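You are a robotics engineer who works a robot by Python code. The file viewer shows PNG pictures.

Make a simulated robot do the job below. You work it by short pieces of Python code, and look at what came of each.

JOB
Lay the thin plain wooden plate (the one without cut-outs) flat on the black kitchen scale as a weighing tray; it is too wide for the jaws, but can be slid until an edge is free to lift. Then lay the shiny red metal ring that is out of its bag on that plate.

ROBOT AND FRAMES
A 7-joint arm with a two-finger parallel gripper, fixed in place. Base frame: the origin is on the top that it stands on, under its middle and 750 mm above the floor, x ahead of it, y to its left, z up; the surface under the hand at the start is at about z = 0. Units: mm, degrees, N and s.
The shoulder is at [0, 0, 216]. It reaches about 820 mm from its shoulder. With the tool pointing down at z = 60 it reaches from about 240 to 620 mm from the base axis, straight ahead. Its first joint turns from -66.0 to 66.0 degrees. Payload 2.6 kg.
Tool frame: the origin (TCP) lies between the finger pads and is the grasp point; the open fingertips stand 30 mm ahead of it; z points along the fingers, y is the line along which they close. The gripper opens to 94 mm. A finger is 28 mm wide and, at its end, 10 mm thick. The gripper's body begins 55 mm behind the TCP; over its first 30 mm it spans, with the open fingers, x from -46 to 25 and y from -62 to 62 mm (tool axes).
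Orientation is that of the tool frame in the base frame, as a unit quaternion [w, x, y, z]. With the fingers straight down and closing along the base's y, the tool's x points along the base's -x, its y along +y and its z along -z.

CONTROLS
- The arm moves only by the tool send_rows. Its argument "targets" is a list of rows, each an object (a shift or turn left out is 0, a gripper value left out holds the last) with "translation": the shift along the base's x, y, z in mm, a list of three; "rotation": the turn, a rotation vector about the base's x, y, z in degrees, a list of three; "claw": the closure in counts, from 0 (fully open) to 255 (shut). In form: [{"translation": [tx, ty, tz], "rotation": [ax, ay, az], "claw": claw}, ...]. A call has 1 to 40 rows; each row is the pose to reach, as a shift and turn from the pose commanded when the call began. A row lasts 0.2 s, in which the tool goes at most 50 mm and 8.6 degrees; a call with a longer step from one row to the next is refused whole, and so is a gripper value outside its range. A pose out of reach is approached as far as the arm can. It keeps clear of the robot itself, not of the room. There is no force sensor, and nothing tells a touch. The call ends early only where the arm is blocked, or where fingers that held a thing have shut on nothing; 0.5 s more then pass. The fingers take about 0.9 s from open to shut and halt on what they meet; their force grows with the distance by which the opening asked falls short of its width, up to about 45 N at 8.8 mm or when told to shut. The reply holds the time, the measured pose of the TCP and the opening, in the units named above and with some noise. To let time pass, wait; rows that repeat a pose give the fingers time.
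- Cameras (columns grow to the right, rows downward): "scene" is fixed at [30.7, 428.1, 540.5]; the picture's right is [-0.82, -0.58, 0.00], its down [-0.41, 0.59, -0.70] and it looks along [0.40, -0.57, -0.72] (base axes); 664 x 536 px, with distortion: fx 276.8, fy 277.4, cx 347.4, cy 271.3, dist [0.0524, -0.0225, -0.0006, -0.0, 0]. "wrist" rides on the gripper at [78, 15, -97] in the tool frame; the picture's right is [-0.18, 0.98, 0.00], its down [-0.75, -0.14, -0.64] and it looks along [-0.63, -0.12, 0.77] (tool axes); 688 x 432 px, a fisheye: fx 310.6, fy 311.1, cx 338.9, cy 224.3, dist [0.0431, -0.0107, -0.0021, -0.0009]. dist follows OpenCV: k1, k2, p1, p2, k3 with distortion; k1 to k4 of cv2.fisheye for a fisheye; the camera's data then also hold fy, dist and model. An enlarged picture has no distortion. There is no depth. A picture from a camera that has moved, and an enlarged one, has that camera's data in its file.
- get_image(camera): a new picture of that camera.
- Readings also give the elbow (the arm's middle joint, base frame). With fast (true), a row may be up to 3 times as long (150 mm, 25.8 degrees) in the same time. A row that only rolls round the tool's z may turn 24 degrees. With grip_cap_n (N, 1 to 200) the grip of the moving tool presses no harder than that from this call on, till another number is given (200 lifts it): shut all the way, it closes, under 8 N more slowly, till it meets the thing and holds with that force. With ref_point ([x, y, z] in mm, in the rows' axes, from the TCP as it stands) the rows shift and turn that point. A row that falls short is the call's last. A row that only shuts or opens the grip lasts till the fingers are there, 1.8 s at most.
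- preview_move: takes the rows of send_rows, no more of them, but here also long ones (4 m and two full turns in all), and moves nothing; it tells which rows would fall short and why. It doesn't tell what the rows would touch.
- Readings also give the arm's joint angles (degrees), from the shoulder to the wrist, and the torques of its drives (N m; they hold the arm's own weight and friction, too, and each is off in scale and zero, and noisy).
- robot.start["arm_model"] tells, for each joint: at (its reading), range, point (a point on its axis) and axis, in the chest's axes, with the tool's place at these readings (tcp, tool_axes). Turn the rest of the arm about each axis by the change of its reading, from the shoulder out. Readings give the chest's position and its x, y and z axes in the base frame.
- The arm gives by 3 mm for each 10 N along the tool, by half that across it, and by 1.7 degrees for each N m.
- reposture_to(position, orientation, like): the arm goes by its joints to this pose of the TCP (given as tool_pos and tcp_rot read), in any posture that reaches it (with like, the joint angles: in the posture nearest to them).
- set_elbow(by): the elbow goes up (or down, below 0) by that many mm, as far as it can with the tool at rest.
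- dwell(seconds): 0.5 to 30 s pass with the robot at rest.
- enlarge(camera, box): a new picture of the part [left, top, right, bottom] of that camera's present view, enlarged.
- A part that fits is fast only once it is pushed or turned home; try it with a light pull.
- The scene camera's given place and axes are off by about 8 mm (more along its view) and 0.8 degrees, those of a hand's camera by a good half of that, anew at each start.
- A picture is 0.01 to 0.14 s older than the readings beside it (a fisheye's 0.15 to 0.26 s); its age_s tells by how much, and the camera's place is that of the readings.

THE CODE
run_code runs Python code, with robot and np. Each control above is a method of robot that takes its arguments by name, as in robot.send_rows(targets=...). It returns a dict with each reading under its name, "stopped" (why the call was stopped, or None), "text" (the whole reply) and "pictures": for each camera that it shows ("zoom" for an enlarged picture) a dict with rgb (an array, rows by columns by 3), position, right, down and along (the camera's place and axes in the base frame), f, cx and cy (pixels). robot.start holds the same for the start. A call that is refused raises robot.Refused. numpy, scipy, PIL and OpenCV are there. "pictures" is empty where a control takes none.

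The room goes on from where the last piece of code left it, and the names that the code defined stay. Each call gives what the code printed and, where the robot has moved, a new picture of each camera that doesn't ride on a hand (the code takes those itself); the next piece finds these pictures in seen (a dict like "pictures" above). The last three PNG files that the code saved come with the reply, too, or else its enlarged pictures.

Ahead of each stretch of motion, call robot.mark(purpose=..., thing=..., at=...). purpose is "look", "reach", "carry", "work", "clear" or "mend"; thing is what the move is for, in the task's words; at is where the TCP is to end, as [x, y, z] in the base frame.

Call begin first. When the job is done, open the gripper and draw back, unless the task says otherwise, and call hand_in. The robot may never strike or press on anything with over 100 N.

Request:
begin()

```text
The code runs in /workdir/runs/start0.
clock: 0.0
tool_pos: [314.4, 192.3, 284.0]
tcp_rot: [0.0, -0.001, 1.0, 0.0]
gripper_width: 94.3
joint angles: [-32.1, 5.8, -0.8, 96.3, -27.8, 93.2, 3.3]
joint torques: [-0.03, -7.85, -0.33, -5.67, 0.08, 0.1, 0.11]
elbow: [49.9, 28.4, 521.0]
chest position: [0.3, -0.4, 215.1]
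chest axes: [[1.0, 0.0, 0.0], [0.0, 1.0, 0.0], [0.0, 0.0, 1.0]]
at 0 s; pictures: scene
```

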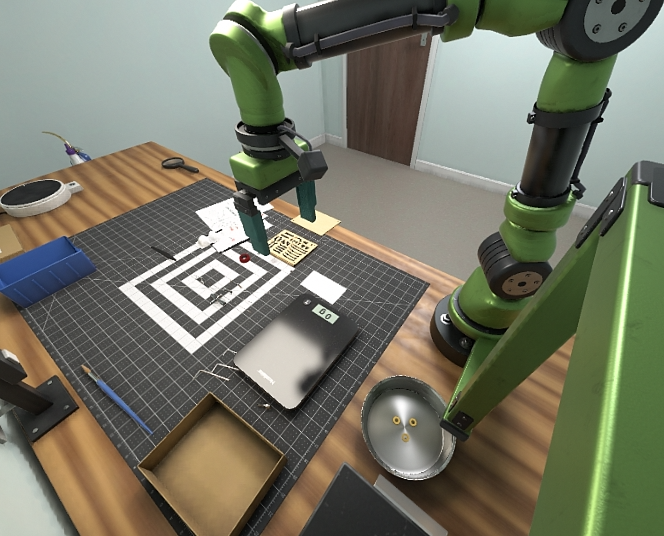

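```python
print(robot.start.keys())
print(robot.start['arm_model'])
from PIL import Image
def save(p,name): Image.fromarray(p['rgb']).save(name)
w=robot.get_image(camera='wrist')
print({k:v for k,v in w['pictures']['wrist'].items() if k!='rgb'})
W0=w['pictures']['wrist']
Image.fromarray(W0['rgb']).resize((1376,864),Image.LANCZOS).save('w0.png')
z=robot.enlarge(camera='scene',box=[190,170,370,310])
print({k:v for k,v in z['pictures']['zoom'].items() if k!='rgb'})
Z0=z['pictures']['zoom']
print(Z0['rgb'].shape)
save(Z0,'z0.png')
z=robot.enlarge(camera='scene',box=[200,260,400,420])
Z1=z['pictures']['zoom']
save(Z1,'z1.png')
S0=robot.start['pictures']['scene']
print({k:v for k,v in S0.items() if k!='rgb'})
```

```text
dict_keys(['stopped', 'text', 'clock', 'tool_pos', 'tcp_rot', 'gripper_width', 'joint angles', 'joint torques', 'elbow', 'chest position', 'chest axes', 'pictures', 'arm_model'])
{'at': [-32.13, 5.79, -0.81, 96.25, -27.79, 93.23, 3.33], 'range': [[-64.0, 64.0], [-84.0, 118.0], [-147.0, 147.0], [2.0, 147.0], [-164.0, 164.0], [-164.0, 164.0], [-172.0, 172.0]], 'point': [[0.0, 0.0, -116.0], [0.0, 0.0, 0.0], [7.9, 5.0, 92.5], [50.1, 31.0, 305.6], [137.9, 84.4, 312.1], [314.1, 191.5, 268.2], [314.0, 191.5, 203.2]], 'axis': [[0.0, 0.0, -1.0], [-0.5318, 0.8469, 0.0], [0.0854, 0.0536, 0.9949], [-0.5198, 0.8543, -0.0014], [0.8357, 0.5081, -0.2086], [-0.0518, 0.8643, -0.5003], [-0.0007, -0.0001, -1.0]], 'slides': [False, False, False, False, False, False, False], 'tcp': [313.9, 191.5, 68.2], 'tool_axes': [[-1.0, -0.0014, 0.0007], [-0.0014, 1.0, -0.0001], [-0.0007, -0.0001, -1.0]]}
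{'position': array([236.2, 205.5, 380.6]), 'right': array([ 1.825e-01,  9.832e-01, -1.000e-04]), 'down': array([ 0.7554, -0.1401,  0.6402]), 'along': array([ 0.6294, -0.1169, -0.7682]), 'f': 310.6, 'cx': 338.9, 'cy': 224.3, 'fy': 311.1, 'dist': array([ 0.0431, -0.0107, -0.0021, -0.0009]), 'model': 'fisheye', 'age_s': 0.204}
{'position': array([ 30.7, 428.1, 540.5]), 'right': array([-0.8176, -0.5758,  0.    ]), 'down': array([-0.4123,  0.5854, -0.698 ]), 'along': array([ 0.4019, -0.5707, -0.7161]), 'f': 1034.4, 'cx': 579.5, 'cy': 383.3, 'age_s': 0.034}
(536, 664, 3)
{'position': array([ 30.7, 428.1, 540.5]), 'right': array([-0.8176, -0.5758,  0.    ]), 'down': array([-0.4123,  0.5854, -0.698 ]), 'along': array([ 0.4019, -0.5707, -0.7161]), 'f': 276.8, 'cx': 347.4, 'cy': 271.3, 'fy': 277.4, 'dist': array([ 0.0524, -0.0225, -0.0006, -0.    ,  0.    ]), 'model': 'radial', 'age_s': 0.034}
at 0 s; pictures: w0.png, z0.png, z1.png
```

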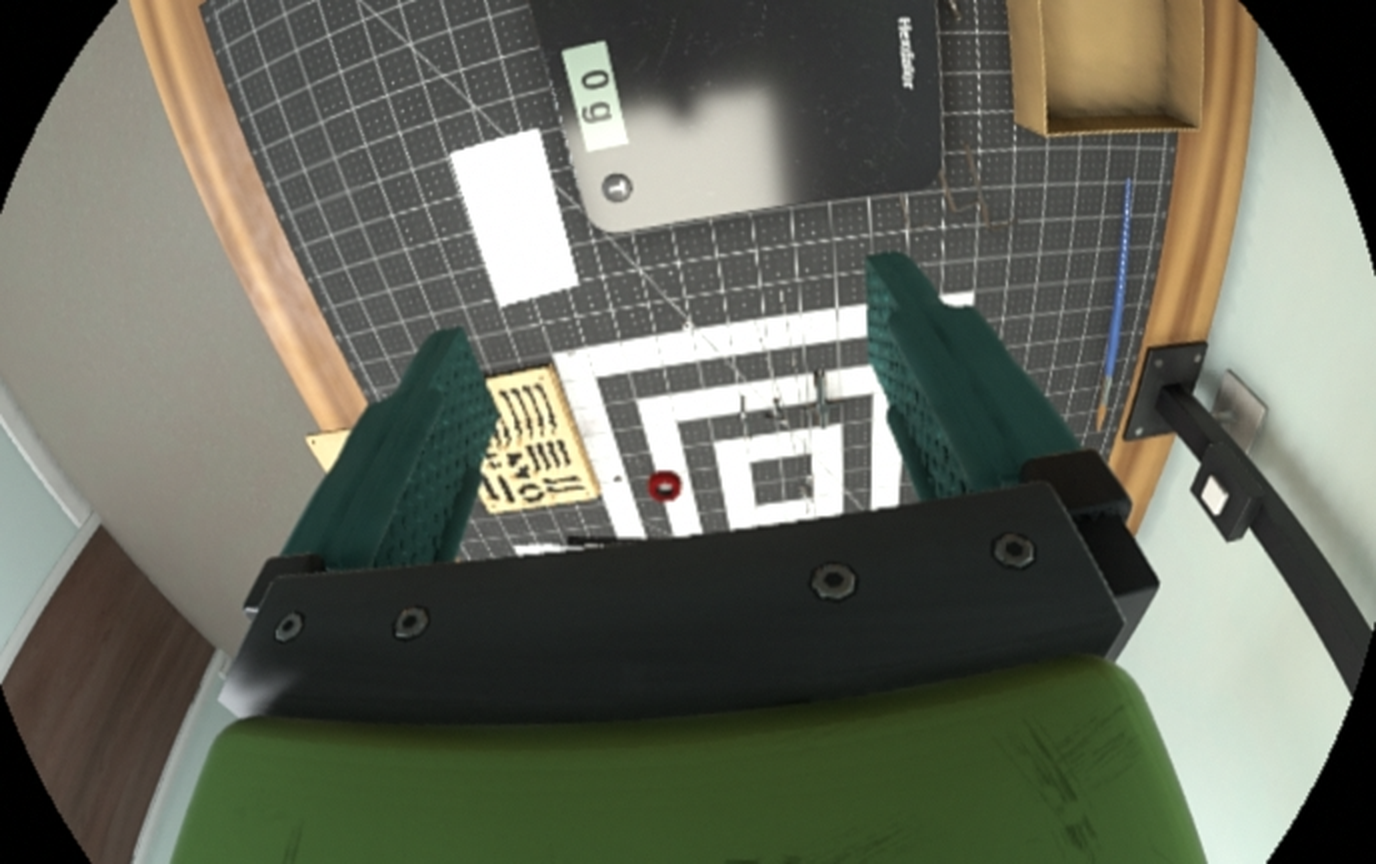

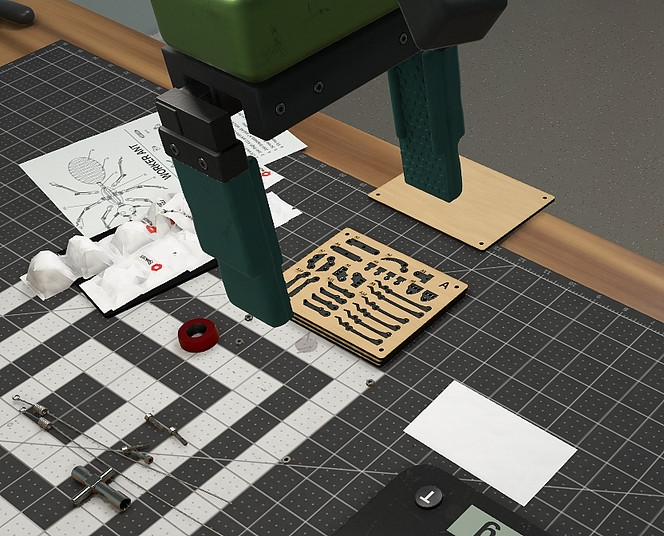

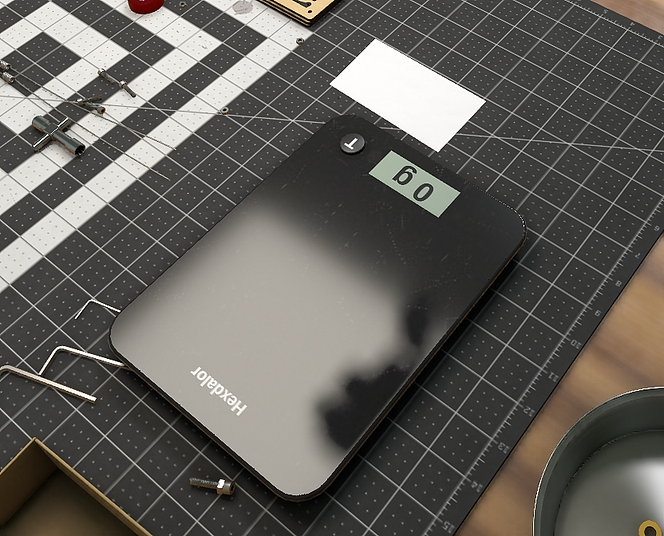

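```python
import cv2
def ray(p,u,v):
    K=np.array([[p['f'],0,p['cx']],[0,p.get('fy',p['f']),p['cy']],[0,0,1.]])
    pt=np.array([[[u,v]]],float)
    m=p.get('model')
    if m=='fisheye': x,y=cv2.fisheye.undistortPoints(pt,K,np.array(p['dist'],float))[0,0]
    elif m=='radial': x,y=cv2.undistortPoints(pt,K,np.array(p['dist'],float))[0,0]
    else: x,y=(u-K[0,2])/K[0,0],(v-K[1,2])/K[1,1]
    d=x*np.array(p['right'])+y*np.array(p['down'])+np.array(p['along'])
    return np.array(p['position'],float),d/np.linalg.norm(d)
def hit(p,u,v,z=0):
    o,d=ray(p,u,v); return o+d*(z-o[2])/d[2]
def proj(p,X):
    X=np.atleast_2d(np.array(X,float))-np.array(p['position'])
    c=np.stack([X@p['right'],X@p['down'],X@p['along']],1)
    K=np.array([[p['f'],0,p['cx']],[0,p.get('fy',p['f']),p['cy']],[0,0,1.]])
    m=p.get('model')
    if m=='fisheye': return cv2.fisheye.projectPoints(c[None],np.zeros(3),np.zeros(3),K,np.array(p['dist'],float))[0][0]
    if m=='radial': return cv2.projectPoints(c,np.zeros(3),np.zeros(3),K,np.array(p['dist'],float))[0][:,0]
    return np.stack([c[:,0]/c[:,2]*K[0,0]+K[0,2],c[:,1]/c[:,2]*K[1,1]+K[1,2]],1)
def tri(obs):
    A=np.zeros((3,3));b=np.zeros(3);rs=[]
    for p,u,v in obs:
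        o,d=ray(p,u,v);M=np.eye(3)-np.outer(d,d);A+=M;b+=M@o;rs.append((o,M))
    X=np.linalg.solve(A,b)
    return X,[round(float(np.linalg.norm(M@(X-o))),1) for o,M in rs]
def zoom(cam,box,name=None):
    p=robot.enlarge(camera=cam,box=[int(round(b)) for b in box])['pictures']['zoom']
    if name: save(p,name)
    return p
def ortho(p,x0,x1,y0,y1,z=0,s=2,name=None,grid=50):
    # picture: up=+x, left=+y
    xs=np.arange(x1,x0,-1/s);ys=np.arange(y1,y0,-1/s)
    G=np.stack(np.meshgrid(xs,ys,indexing='ij'),-1).reshape(-1,2)
    uv=proj(p,np.c_[G,np.full(len(G),z)]).reshape(len(xs),len(ys),2).astype(np.float32)
    im=cv2.remap(p['rgb'],uv[...,0],uv[...,1],cv2.INTER_CUBIC)
    if grid:
        for x in np.arange(np.ceil(x0/grid)*grid,x1,grid):
            r=int(round((x1-x)*s));cv2.line(im,(0,r),(im.shape[1],r),(0,255,255),1);cv2.putText(im,str(int(x)),(2,r-2),0,0.45,(255,0,0),1)
        for y in np.arange(np.ceil(y0/grid)*grid,y1,grid):
            c=int(round((y1-y)*s));cv2.line(im,(c,0),(c,im.shape[0]),(0,255,255),1);cv2.putText(im,str(int(y)),(c+2,12),0,0.45,(255,0,0),1)
    if name: Image.fromarray(im).save(name)
    return im
np.set_printoptions(precision=1,suppress=True)
Z2=zoom('scene',[275,190,365,262],'z2.png')
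Z3=zoom('wrist',[120,160,260,270],'z3.png')
for uv in [(369,195),(482,250),(556,198)]: print(hit(Z0,*uv,3))
for uv in [(198,330)]: print(hit(Z0,*uv,8), hit(W0,332,243,8))
ortho(S0,-100,900,-400,600,0,1,'o.png',100);
```

```text
[617.7 -83.    3. ]
[487.5 -80.    3. ]
[ 480.2 -174.4    3. ]
[598.1 123.9   8. ] [578.7 130.3   8. ]
at 0 s; pictures: z2.png, z3.png, o.png
```

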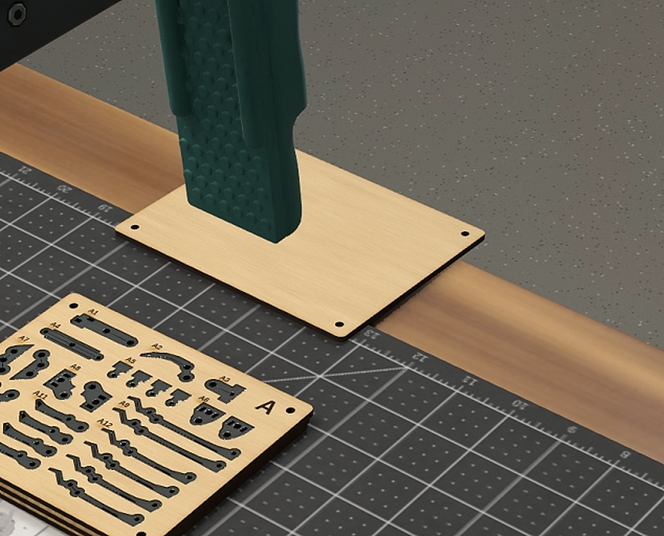

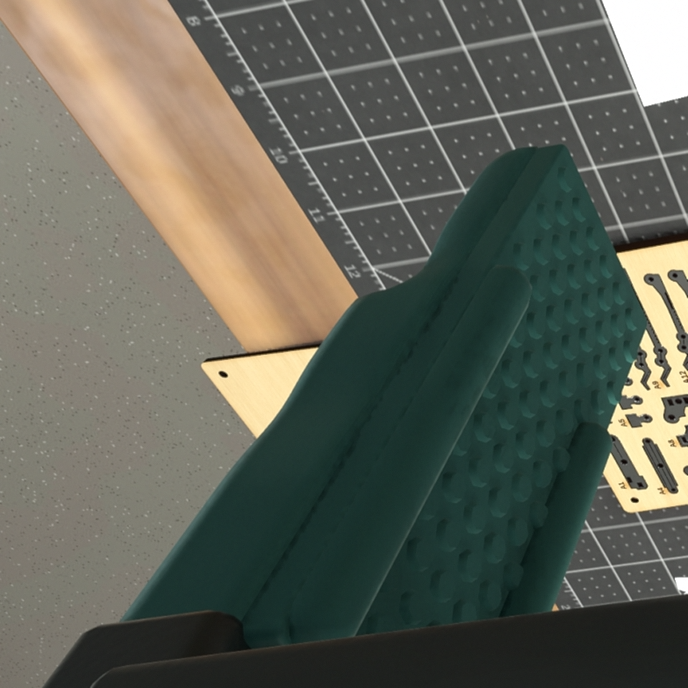

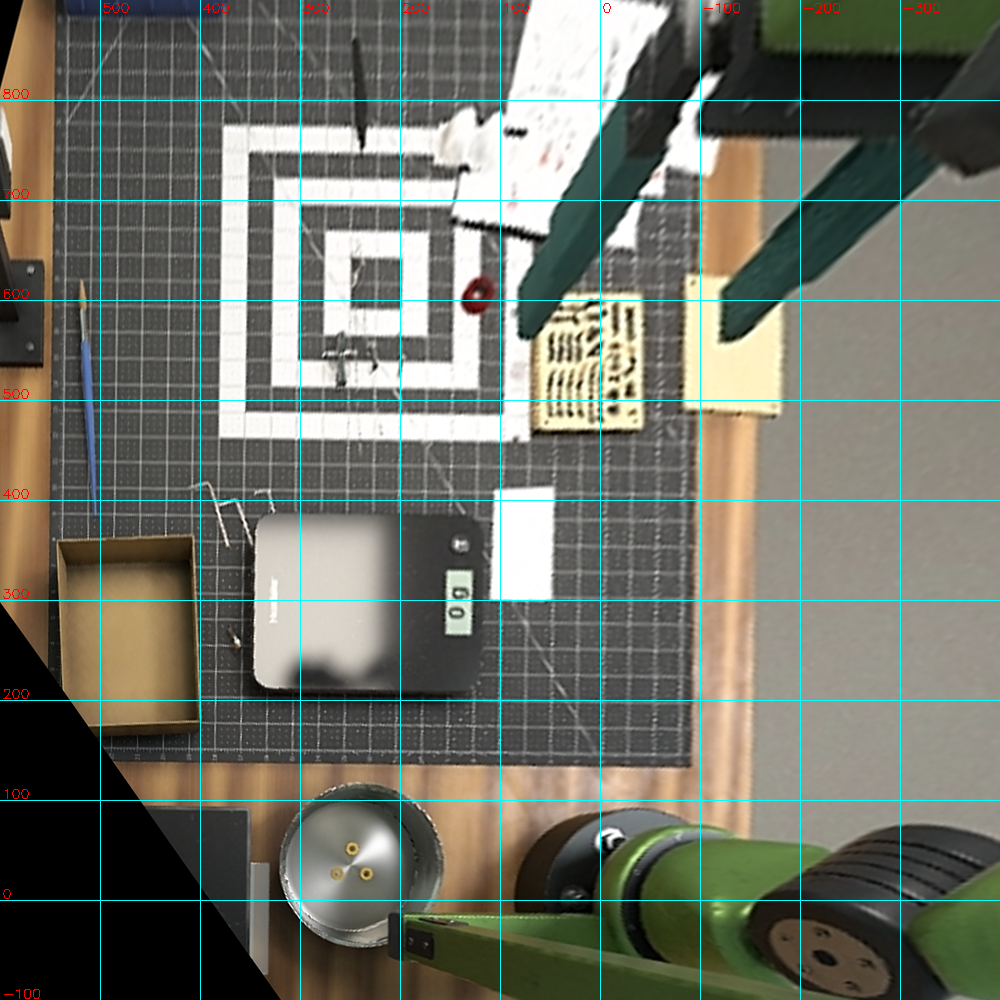

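```python
WA=zoom('wrist',[200,20,480,280],'wa.png')
SA=zoom('scene',[90,200,330,394],'sa.png')
print(WA['rgb'].shape,{k:v for k,v in WA.items() if k!='rgb'})
ortho(W0,100,700,-250,550,2,1.5,'o.png',100);
```

```text
(688, 688, 3) {'position': array([236.2, 205.5, 380.6]), 'right': array([ 0.2,  1. , -0. ]), 'down': array([ 0.8, -0.1,  0.6]), 'along': array([ 0.6, -0.1, -0.8]), 'f': 615.0, 'cx': 340.8, 'cy': 535.5, 'age_s': 0.204}
at 0 s; pictures: wa.png, sa.png, o.png
```

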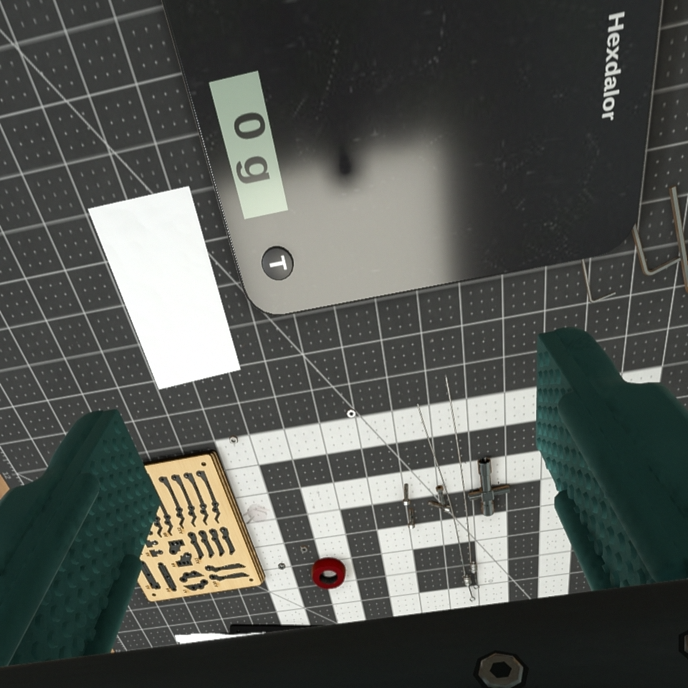

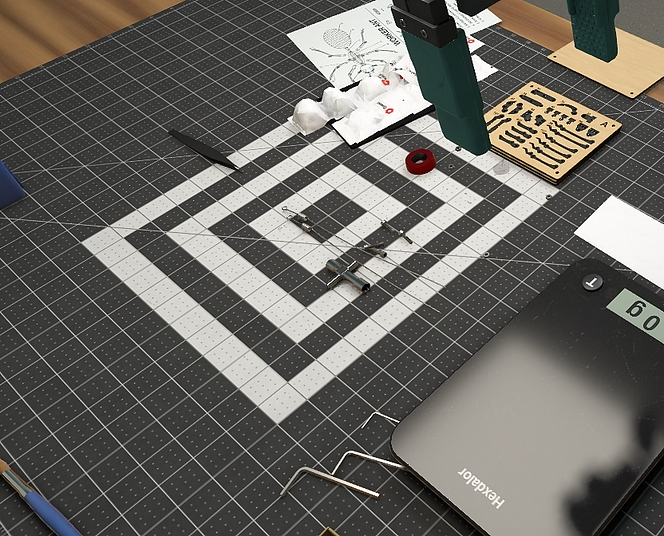

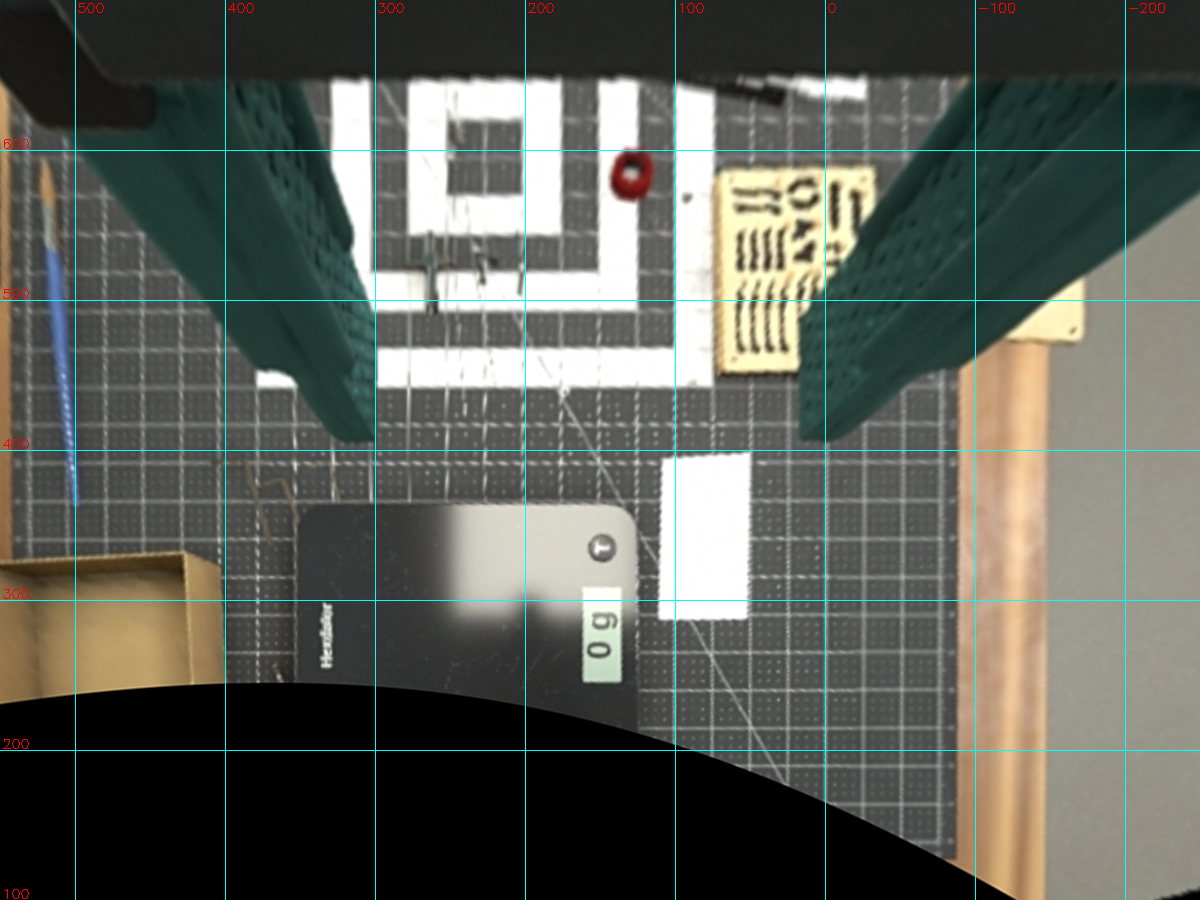

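```python
from scipy.spatial.transform import Rotation as Rot
from scipy.optimize import least_squares
from scipy import ndimage as ndi
np.set_printoptions(precision=2,suppress=True)
def Rof(p): return np.stack([p['right'],p['down'],p['along']],1).astype(float)
def withpose(p,pos,R):
    q=dict(p);q['position']=np.array(pos,float);q['right'],q['down'],q['along']=R[:,0],R[:,1],R[:,2];return q
G=25.4
def gpt(ij): ij=np.atleast_2d(ij).astype(float); return np.c_[445+ij[:,0]*G,379-ij[:,1]*G,np.zeros(len(ij))]
def fitpose(items,pos,R,prior=0.02):
    def res(x):
        Rn=Rot.from_rotvec(np.radians(x[3:])).as_matrix()@R
        r=[(proj(withpose(p,pos+x[:3],Rn),gpt(ij))-uv).ravel() for p,ij,uv in items]
        return np.concatenate(r+[x[:3]*prior,x[3:]*prior*10])
    s=least_squares(res,np.zeros(6),loss='soft_l1',f_scale=0.5)
    return pos+s.x[:3],Rot.from_rotvec(np.radians(s.x[3:])).as_matrix()@R,s.x,np.median(np.abs(s.fun[:-6]))
def findgrid(p,rng=3.0,gp=None,thr=0.55):
    gp=gp or gpt
    g=cv2.cvtColor(p['rgb'],cv2.COLOR_RGB2GRAY).astype(np.float32);H,Wd=g.shape
    s=4;h=int((rng+4)*s);t=np.arange(-h,h+1)/s
    tt=np.arange(-4*s,4*s+1)/s
    T=np.maximum(np.exp(-tt[:,None]**2/(2*.6**2)),np.exp(-tt[None,:]**2/(2*.6**2))).astype(np.float32)
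    D=np.stack(np.meshgrid(t,t,indexing='ij'),-1).reshape(-1,2);D=np.c_[D,np.zeros(len(D))]
    IJ=[];UV=[]
    for i in range(-11,22):
        for j in range(-5,18):
            X=gp([i,j])[0]
            if (X-p['position'])@p['along']<20: continue
            u=proj(p,X)[0]
            if not(8<u[0]<Wd-8 and 8<u[1]<H-8): continue
            uv=proj(p,X+D).reshape(len(t),len(t),2).astype(np.float32)
            if uv.min()<0 or uv[...,0].max()>Wd-1 or uv[...,1].max()>H-1: continue
            pa=cv2.remap(g,uv[...,0],uv[...,1],cv2.INTER_CUBIC)
            c=cv2.matchTemplate(pa,T,cv2.TM_CCOEFF_NORMED)
            a,b=np.unravel_index(c.argmax(),c.shape)
            if c[a,b]<thr or min(a,b)==0 or max(a,b)==c.shape[0]-1: continue
            da=.5*(c[a-1,b]-c[a+1,b])/(c[a-1,b]-2*c[a,b]+c[a+1,b]);db=.5*(c[a,b-1]-c[a,b+1])/(c[a,b-1]-2*c[a,b]+c[a,b+1])
            m=(c.shape[0]-1)/2
            IJ.append((i,j));UV.append(proj(p,X+[(a+da-m)/s,(b+db-m)/s,0])[0])
    return np.array(IJ),np.array(UV)
SB=zoom('scene',[300,240,440,353]);SC=zoom('scene',[20,280,220,441]);SD=zoom('scene',[70,170,250,315]);SE=zoom('scene',[220,340,400,485])
Sz=[SA,Z0,Z1,Z2,SB,SC,SD,SE]
ps,Rs,x,e=fitpose([(SA,np.array([(0,0),(12,0),(1,1),(11,1),(2,2),(10,2),(8,8)]),np.array([(279,425),(80,243),(287,383),(123,238),(296,343),(164,232),(329,167)]))],np.array(S0['position'],float),Rof(S0),0.05)
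print(x,e)
for it in range(3):
    itS=[(p,)+findgrid(withpose(p,ps,Rs),6 if it==0 else 2.5) for p in Sz]
    itS=[a for a in itS if len(a[1])]
    ps,Rs,x,e=fitpose(itS,ps,Rs);print([len(a[1]) for a in itS],x,e)
print('scene',ps,Rot.from_matrix(Rs@Rof(S0).T).as_rotvec(degrees=True))
WB=zoom('wrist',[100,0,290,190]);WC=zoom('wrist',[420,20,600,200]);WD=zoom('wrist',[270,100,440,270])
Wz=[WA,WB,WC,WD,Z3]
pw,Rw=np.array(W0['position'],float)+[2,0,-2],Rof(W0)
for it in range(3):
    itW=[(p,)+findgrid(withpose(p,pw,Rw),6 if it==0 else 2.5) for p in Wz]
    itW=[a for a in itW if len(a[1])]
    pw,Rw,x,e=fitpose(itW,pw,Rw);print([len(a[1]) for a in itW],x,e)
print('wrist',pw,Rot.from_matrix(Rw@Rof(W0).T).as_rotvec(degrees=True))
print([p['position'] for p in Wz])
```

```text
[-6.09 -4.69 37.23  0.26  2.49  0.31] 0.4853474031635301
[279, 77, 84, 10, 30, 127, 177, 23] [ 1.44 -2.06 -6.65 -0.17 -0.24  0.27] 2.5113450938476802
[147, 43, 41, 9, 17, 65, 85, 12] [-0.4   0.05 -1.96 -0.11 -0.09  0.09] 1.0835092212868034
[170, 52, 44, 11, 17, 73, 95, 10] [-0.53 -0.46 -1.35 -0.05 -0.07  0.08] 1.039040083221721
scene [ 25.11 420.95 567.77] [-0.08  2.09  0.74]
[106, 66, 64, 52, 17] [ 2.62 -1.34  2.25  0.06  0.49 -0.05] 0.21522689896261227
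[70, 65, 57, 23, 18] [-0.1  -0.17 -0.03  0.02 -0.01 -0.  ] 0.12840202145908108
[70, 65, 57, 23, 18] [ 0.01 -0.01  0.    0.    0.   -0.  ] 0.12402374909333957
wrist [240.73 203.98 380.82] [ 0.08  0.47 -0.05]
[array([236.2, 205.5, 380.6]), array([236.2, 205.5, 380.6]), array([236.2, 205.5, 380.6]), array([236.2, 205.5, 380.6]), array([236.2, 205.5, 380.6])]
at 0 s; pictures: 013_zoom.png, 014_zoom.png, 015_zoom.png
```

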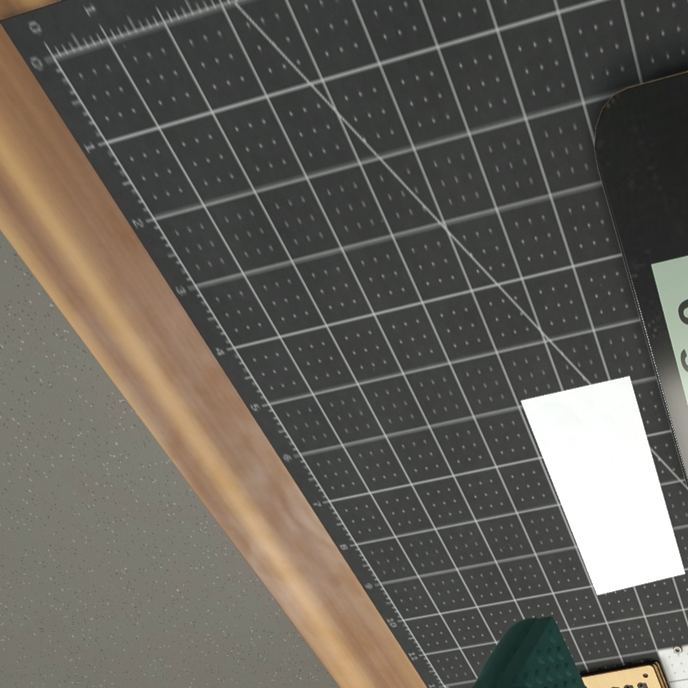

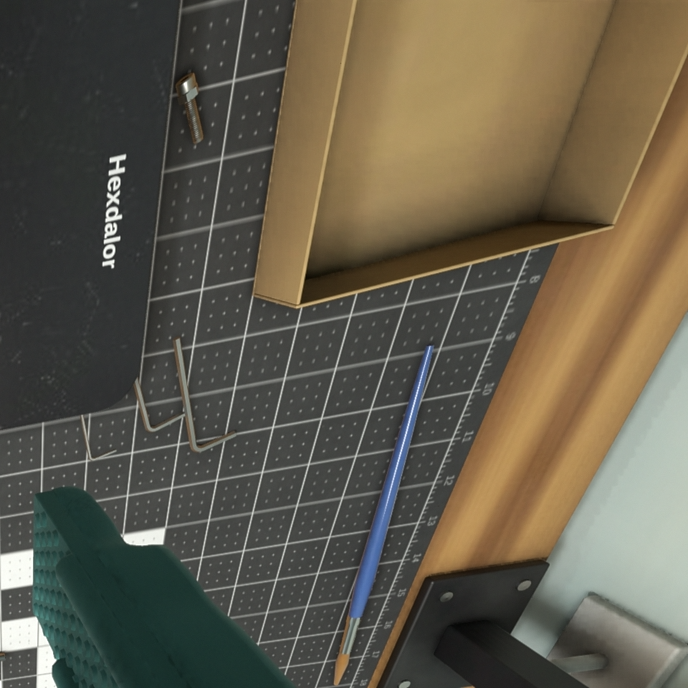

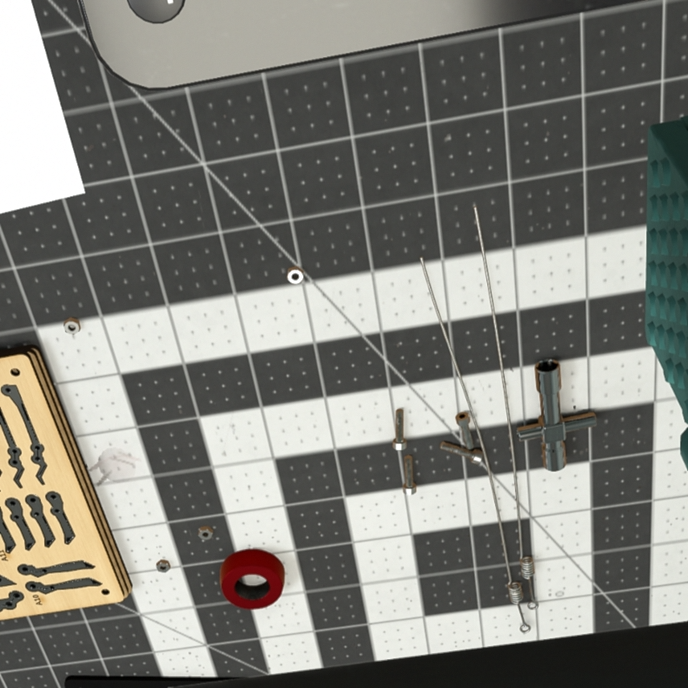

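```python
for uv in [(279,425),(80,243),(287,383),(123,238),(296,343),(164,232),(329,167)]: print(hit(SA,*uv), )
print({k:v for k,v in SA.items() if k!='rgb'})
a=ortho(SA,300,900,-200,550,0,1,None,100);b=ortho(S0,300,900,-200,550,0,1,None,100)
Image.fromarray(np.vstack([a,b])).save('o.png')
```

```text
[459.77 380.97   0.  ]
[772.78 378.17   0.  ]
[486.74 355.83   0.  ]
[746.46 352.12   0.  ]
[513.74 329.12   0.  ]
[722.57 326.16   0.  ]
[671.7  182.18   0.  ]
{'position': array([ 30.7, 428.1, 540.5]), 'right': array([-0.82, -0.58,  0.  ]), 'down': array([-0.41,  0.59, -0.7 ]), 'along': array([ 0.4 , -0.57, -0.72]), 'f': 772.1, 'cx': 705.2, 'cy': 197.5, 'age_s': 0.034}
at 0 s; pictures: o.png
```

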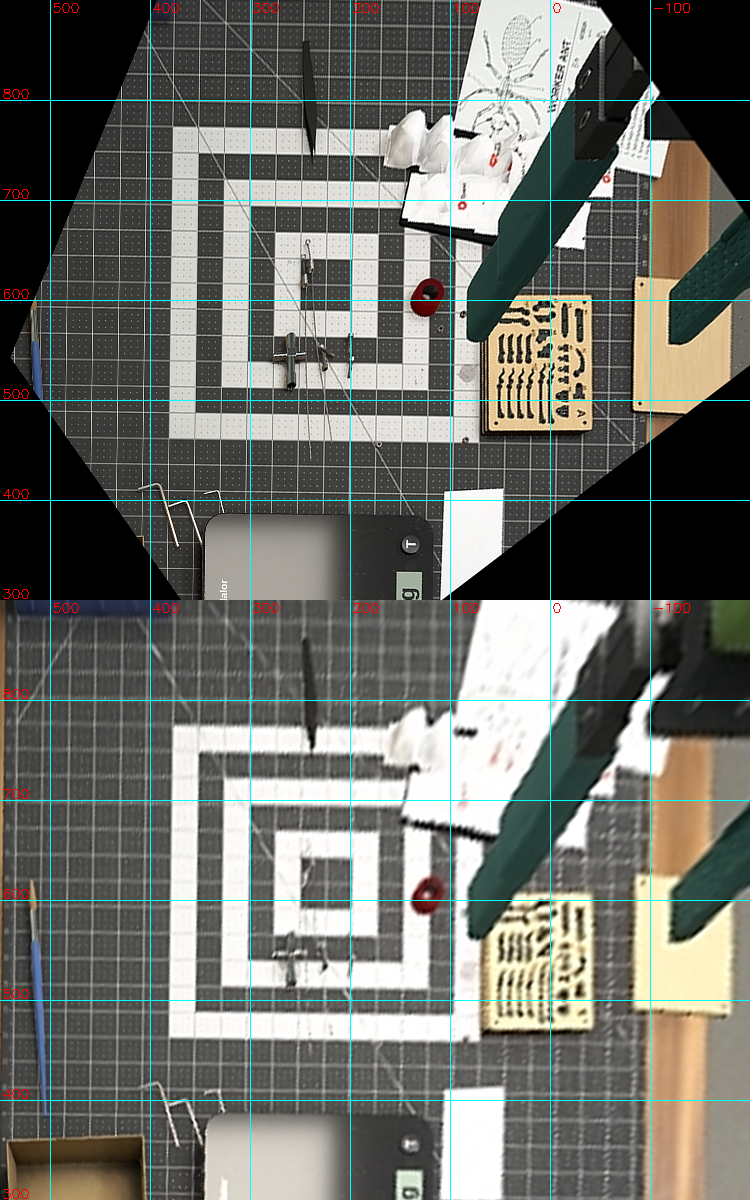

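```python
ps=np.array([445,379,0])+(np.array(S0['position'])-[461,381,0])*25.4/25.9;Rs=Rof(S0)
for it in range(5):
    itS=[(p,)+findgrid(withpose(p,ps,Rs),6 if it<2 else 2.5) for p in Sz]
    itS=[a for a in itS if len(a[1])]
    ps,Rs,x,e=fitpose(itS,ps,Rs);print([len(a[1]) for a in itS],x,e)
print('scene',ps,Rot.from_matrix(Rs@Rof(S0).T).as_rotvec(degrees=True))
cS=lambda p:withpose(p,ps,Rs)
cW=lambda p:withpose(p,pw,Rw)
print('plate hole',tri([(cS(Z2),465,233.5),(cW(Z3),222.5,373.5)]))
print('T button',tri([(cS(Z1),351.5,143),(cW(WA),277.5,263)]))
print('display',tri([(cS(Z1),390,151),(cW(WA),244,218)]),tri([(cS(Z1),462,192),(cW(WA),209,82)]),tri([(cS(Z1),439,217),(cW(WA),259,71)]))
print('card',tri([(cS(Z1),375,38.5),(cW(WA),160,389)]),tri([(cS(Z1),485,100),(cW(WA),88.5,209)]))
ZR=zoom('scene',[225,240,275,280],'zr.png');WR=zoom('wrist',[305,215,360,270],'wr.png')
ortho(cS(Z2),420,640,-200,0,3,4,'o.png',20);
```

```text
[287, 111, 128, 20, 72, 132, 162, 30] [ 0.27 -4.64  1.54 -0.12  0.18  0.7 ] 0.15734136235926144
[324, 138, 135, 19, 73, 139, 211, 29] [ 0.06  0.07  0.04 -0.    0.    0.  ] 0.1477217114341869
[216, 88, 97, 20, 68, 96, 143, 27] [-0.08 -0.03  0.01 -0.   -0.    0.  ] 0.08678202274181501
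[216, 88, 97, 20, 68, 96, 143, 29] [-0.   -0.01 -0.    0.   -0.    0.  ] 0.08756548024408062
[216, 88, 97, 20, 68, 96, 143, 29] [ 0. -0.  0.  0.  0.  0.] 0.08746009564788437
scene [ 23.25 420.57 531.66] [-0.12  0.19  0.71]
plate hole (array([ 483.48, -167.86,   -2.38]), [0.0, 0.0])
T button (array([332.08, 151.21,  20.63]), [0.2, 0.2])
display (array([307.5 , 138.95,  17.58]), [0.4, 0.4]) (array([246.88, 138.4 ,  18.48]), [0.8, 0.8]) (array([247.19, 162.89,  18.53]), [0.7, 0.7])
card (array([399.81,  50.97,   0.91]), [0.4, 0.4]) (array([289.76,  52.18,   2.04]), [0.2, 0.2])
at 0 s; pictures: zr.png, wr.png, o.png
```

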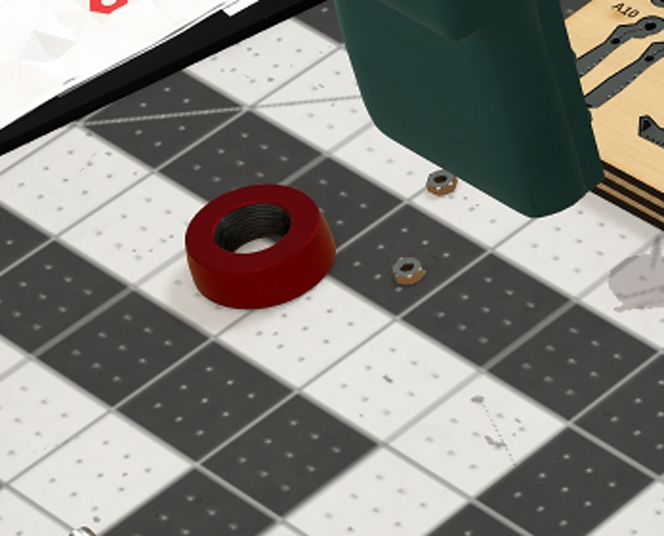

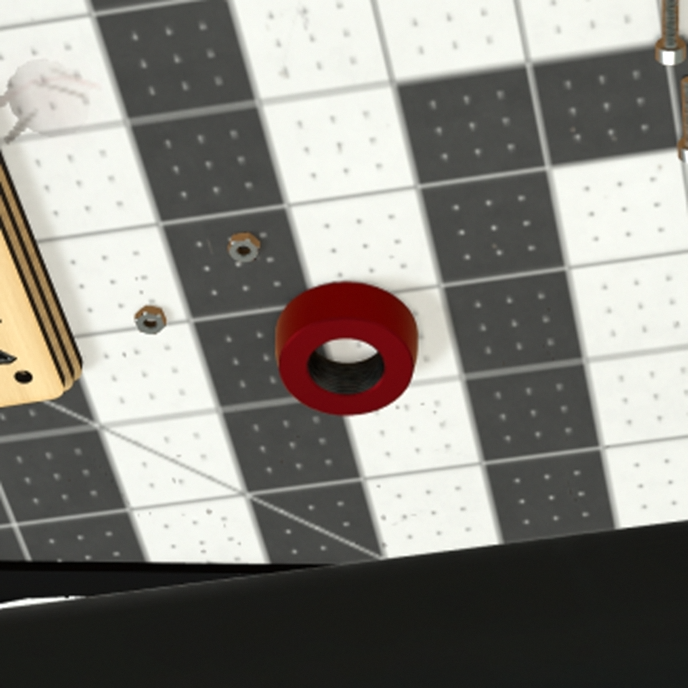

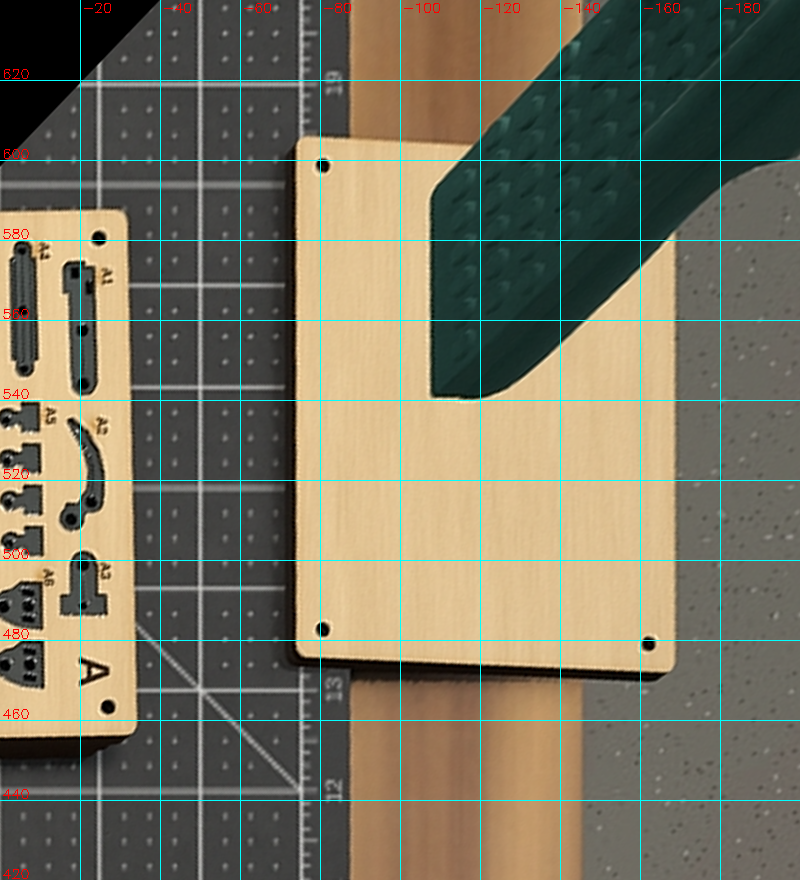

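```python
F1=zoom('scene',[240,225,284,261]);F2=zoom('scene',[288,196,332,232])
F3=zoom('wrist',[190,145,260,215]);F4=zoom('wrist',[415,112,495,192])
T0=np.mean([robot.get_image(camera='scene')['tool_pos'] for i in range(6)],0);print(T0)
def mark(p,pts,col=(255,0,0)):
    im=p['rgb'].copy()
    for u in proj(p,pts): cv2.drawMarker(im,(int(round(u[0])),int(round(u[1]))),col,0,9,1)
    return im
pts=[T0+[a,b,-30] for a in(-14,14) for b in(-57.1,-47.1,47.1,57.1)]
def br(im): return (255*(im/255.)**0.6).astype(np.uint8)
Image.fromarray(br(np.hstack([mark(cS(F1),pts),mark(cS(F2),pts)]))).save('a.png')
Image.fromarray(br(np.hstack([mark(cW(F3),pts),mark(cW(F4),pts)]))).save('b.png')
GZ=zoom('scene',[190,105,380,260]);Image.fromarray(br(GZ['rgb'])).resize((1328,1072),Image.LANCZOS).save('c.png')
```

```text
Traceback (most recent call last):
  File "code7", line 3, in <module>
    T0=np.mean([robot.get_image(camera='scene')['tool_pos'] for i in range(6)],0);print(T0)
                ~~~~~~~~~~~~~~~~~~~~~~~~~~~~~~~^^^^^^^^^^^^
KeyError: 'tool_pos'
at 0 s; pictures: 019_zoom.png, 020_zoom.png, 021_zoom.png
```

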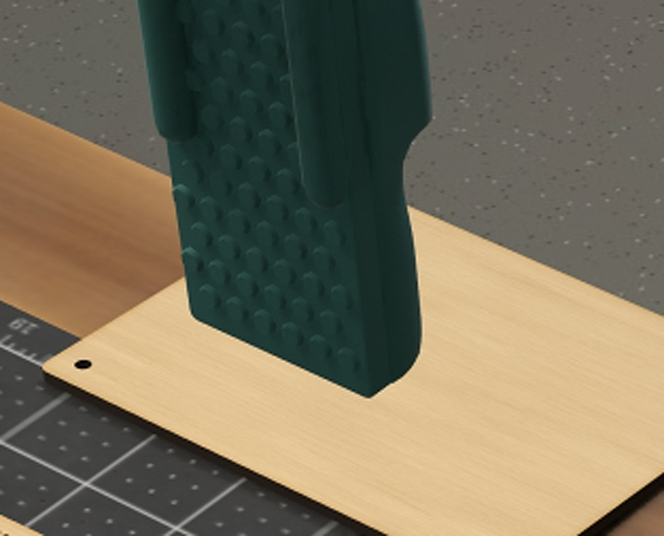

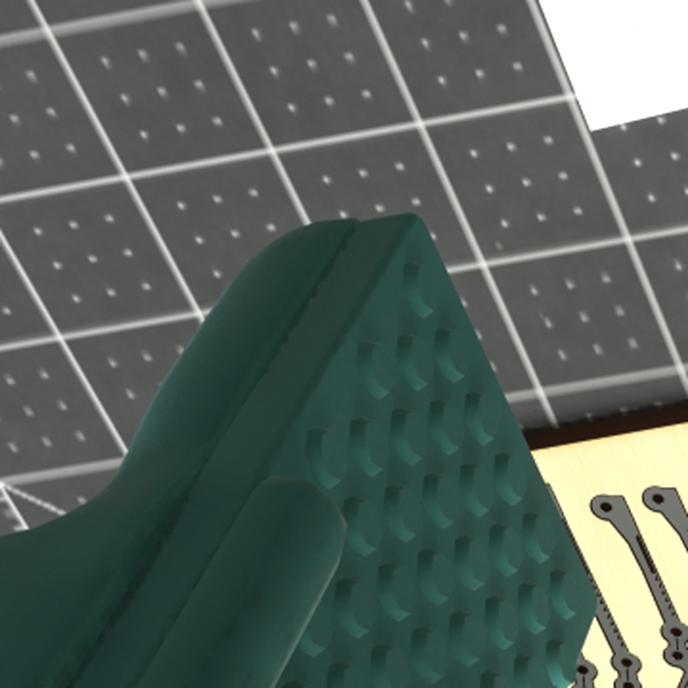

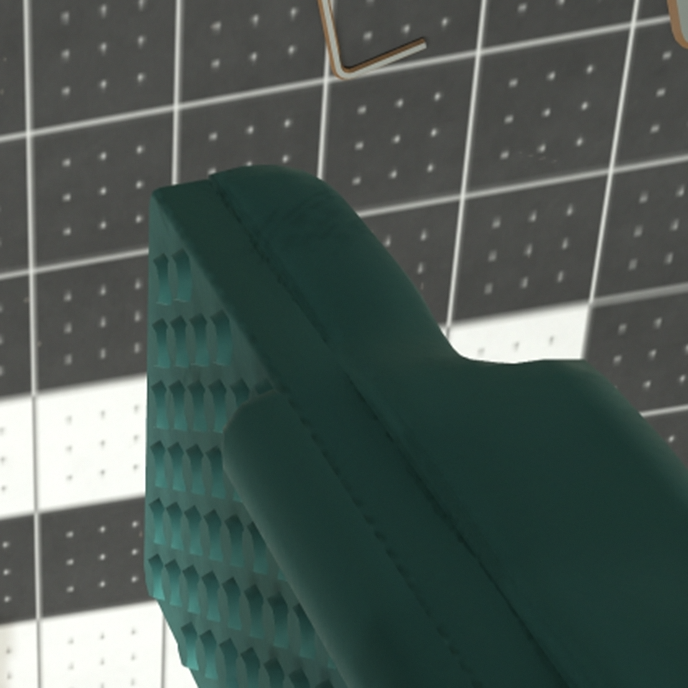

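```python
T0=np.array(robot.start['tool_pos'])
print(tri([(cS(F2),369,398),(cW(F3),417,213)]),T0+[-14,-47.1,-30])
print(tri([(cS(F2),191,317),(cW(F3),597,600)]),T0+[14,-47.1,-30])
def mark(p,pts,col=(255,0,0)):
    im=p['rgb'].copy()
    for u in proj(p,pts): cv2.drawMarker(im,(int(round(u[0])),int(round(u[1]))),col,0,9,1)
    return im
pts=[T0+[a,b,-30] for a in(-14,14) for b in(-57.1,-47.1,47.1,57.1)]
def br(im): return (255*(im/255.)**0.6).astype(np.uint8)
Image.fromarray(br(np.hstack([mark(cS(F1),pts),mark(cS(F2),pts)]))).save('a.png')
Image.fromarray(br(np.hstack([mark(cW(F3),pts),mark(cW(F4),pts)]))).save('b.png')
GZ=zoom('scene',[190,105,380,260]);Image.fromarray(br(GZ['rgb'])).resize((1328,1072),Image.LANCZOS).save('c.png')
```

```text
(array([298.26, 139.83, 250.59]), [0.1, 0.1]) [300.4 145.2 254. ]
(array([325.68, 139.84, 250.42]), [0.1, 0.1]) [328.4 145.2 254. ]
at 0 s; pictures: a.png, b.png, c.png
```

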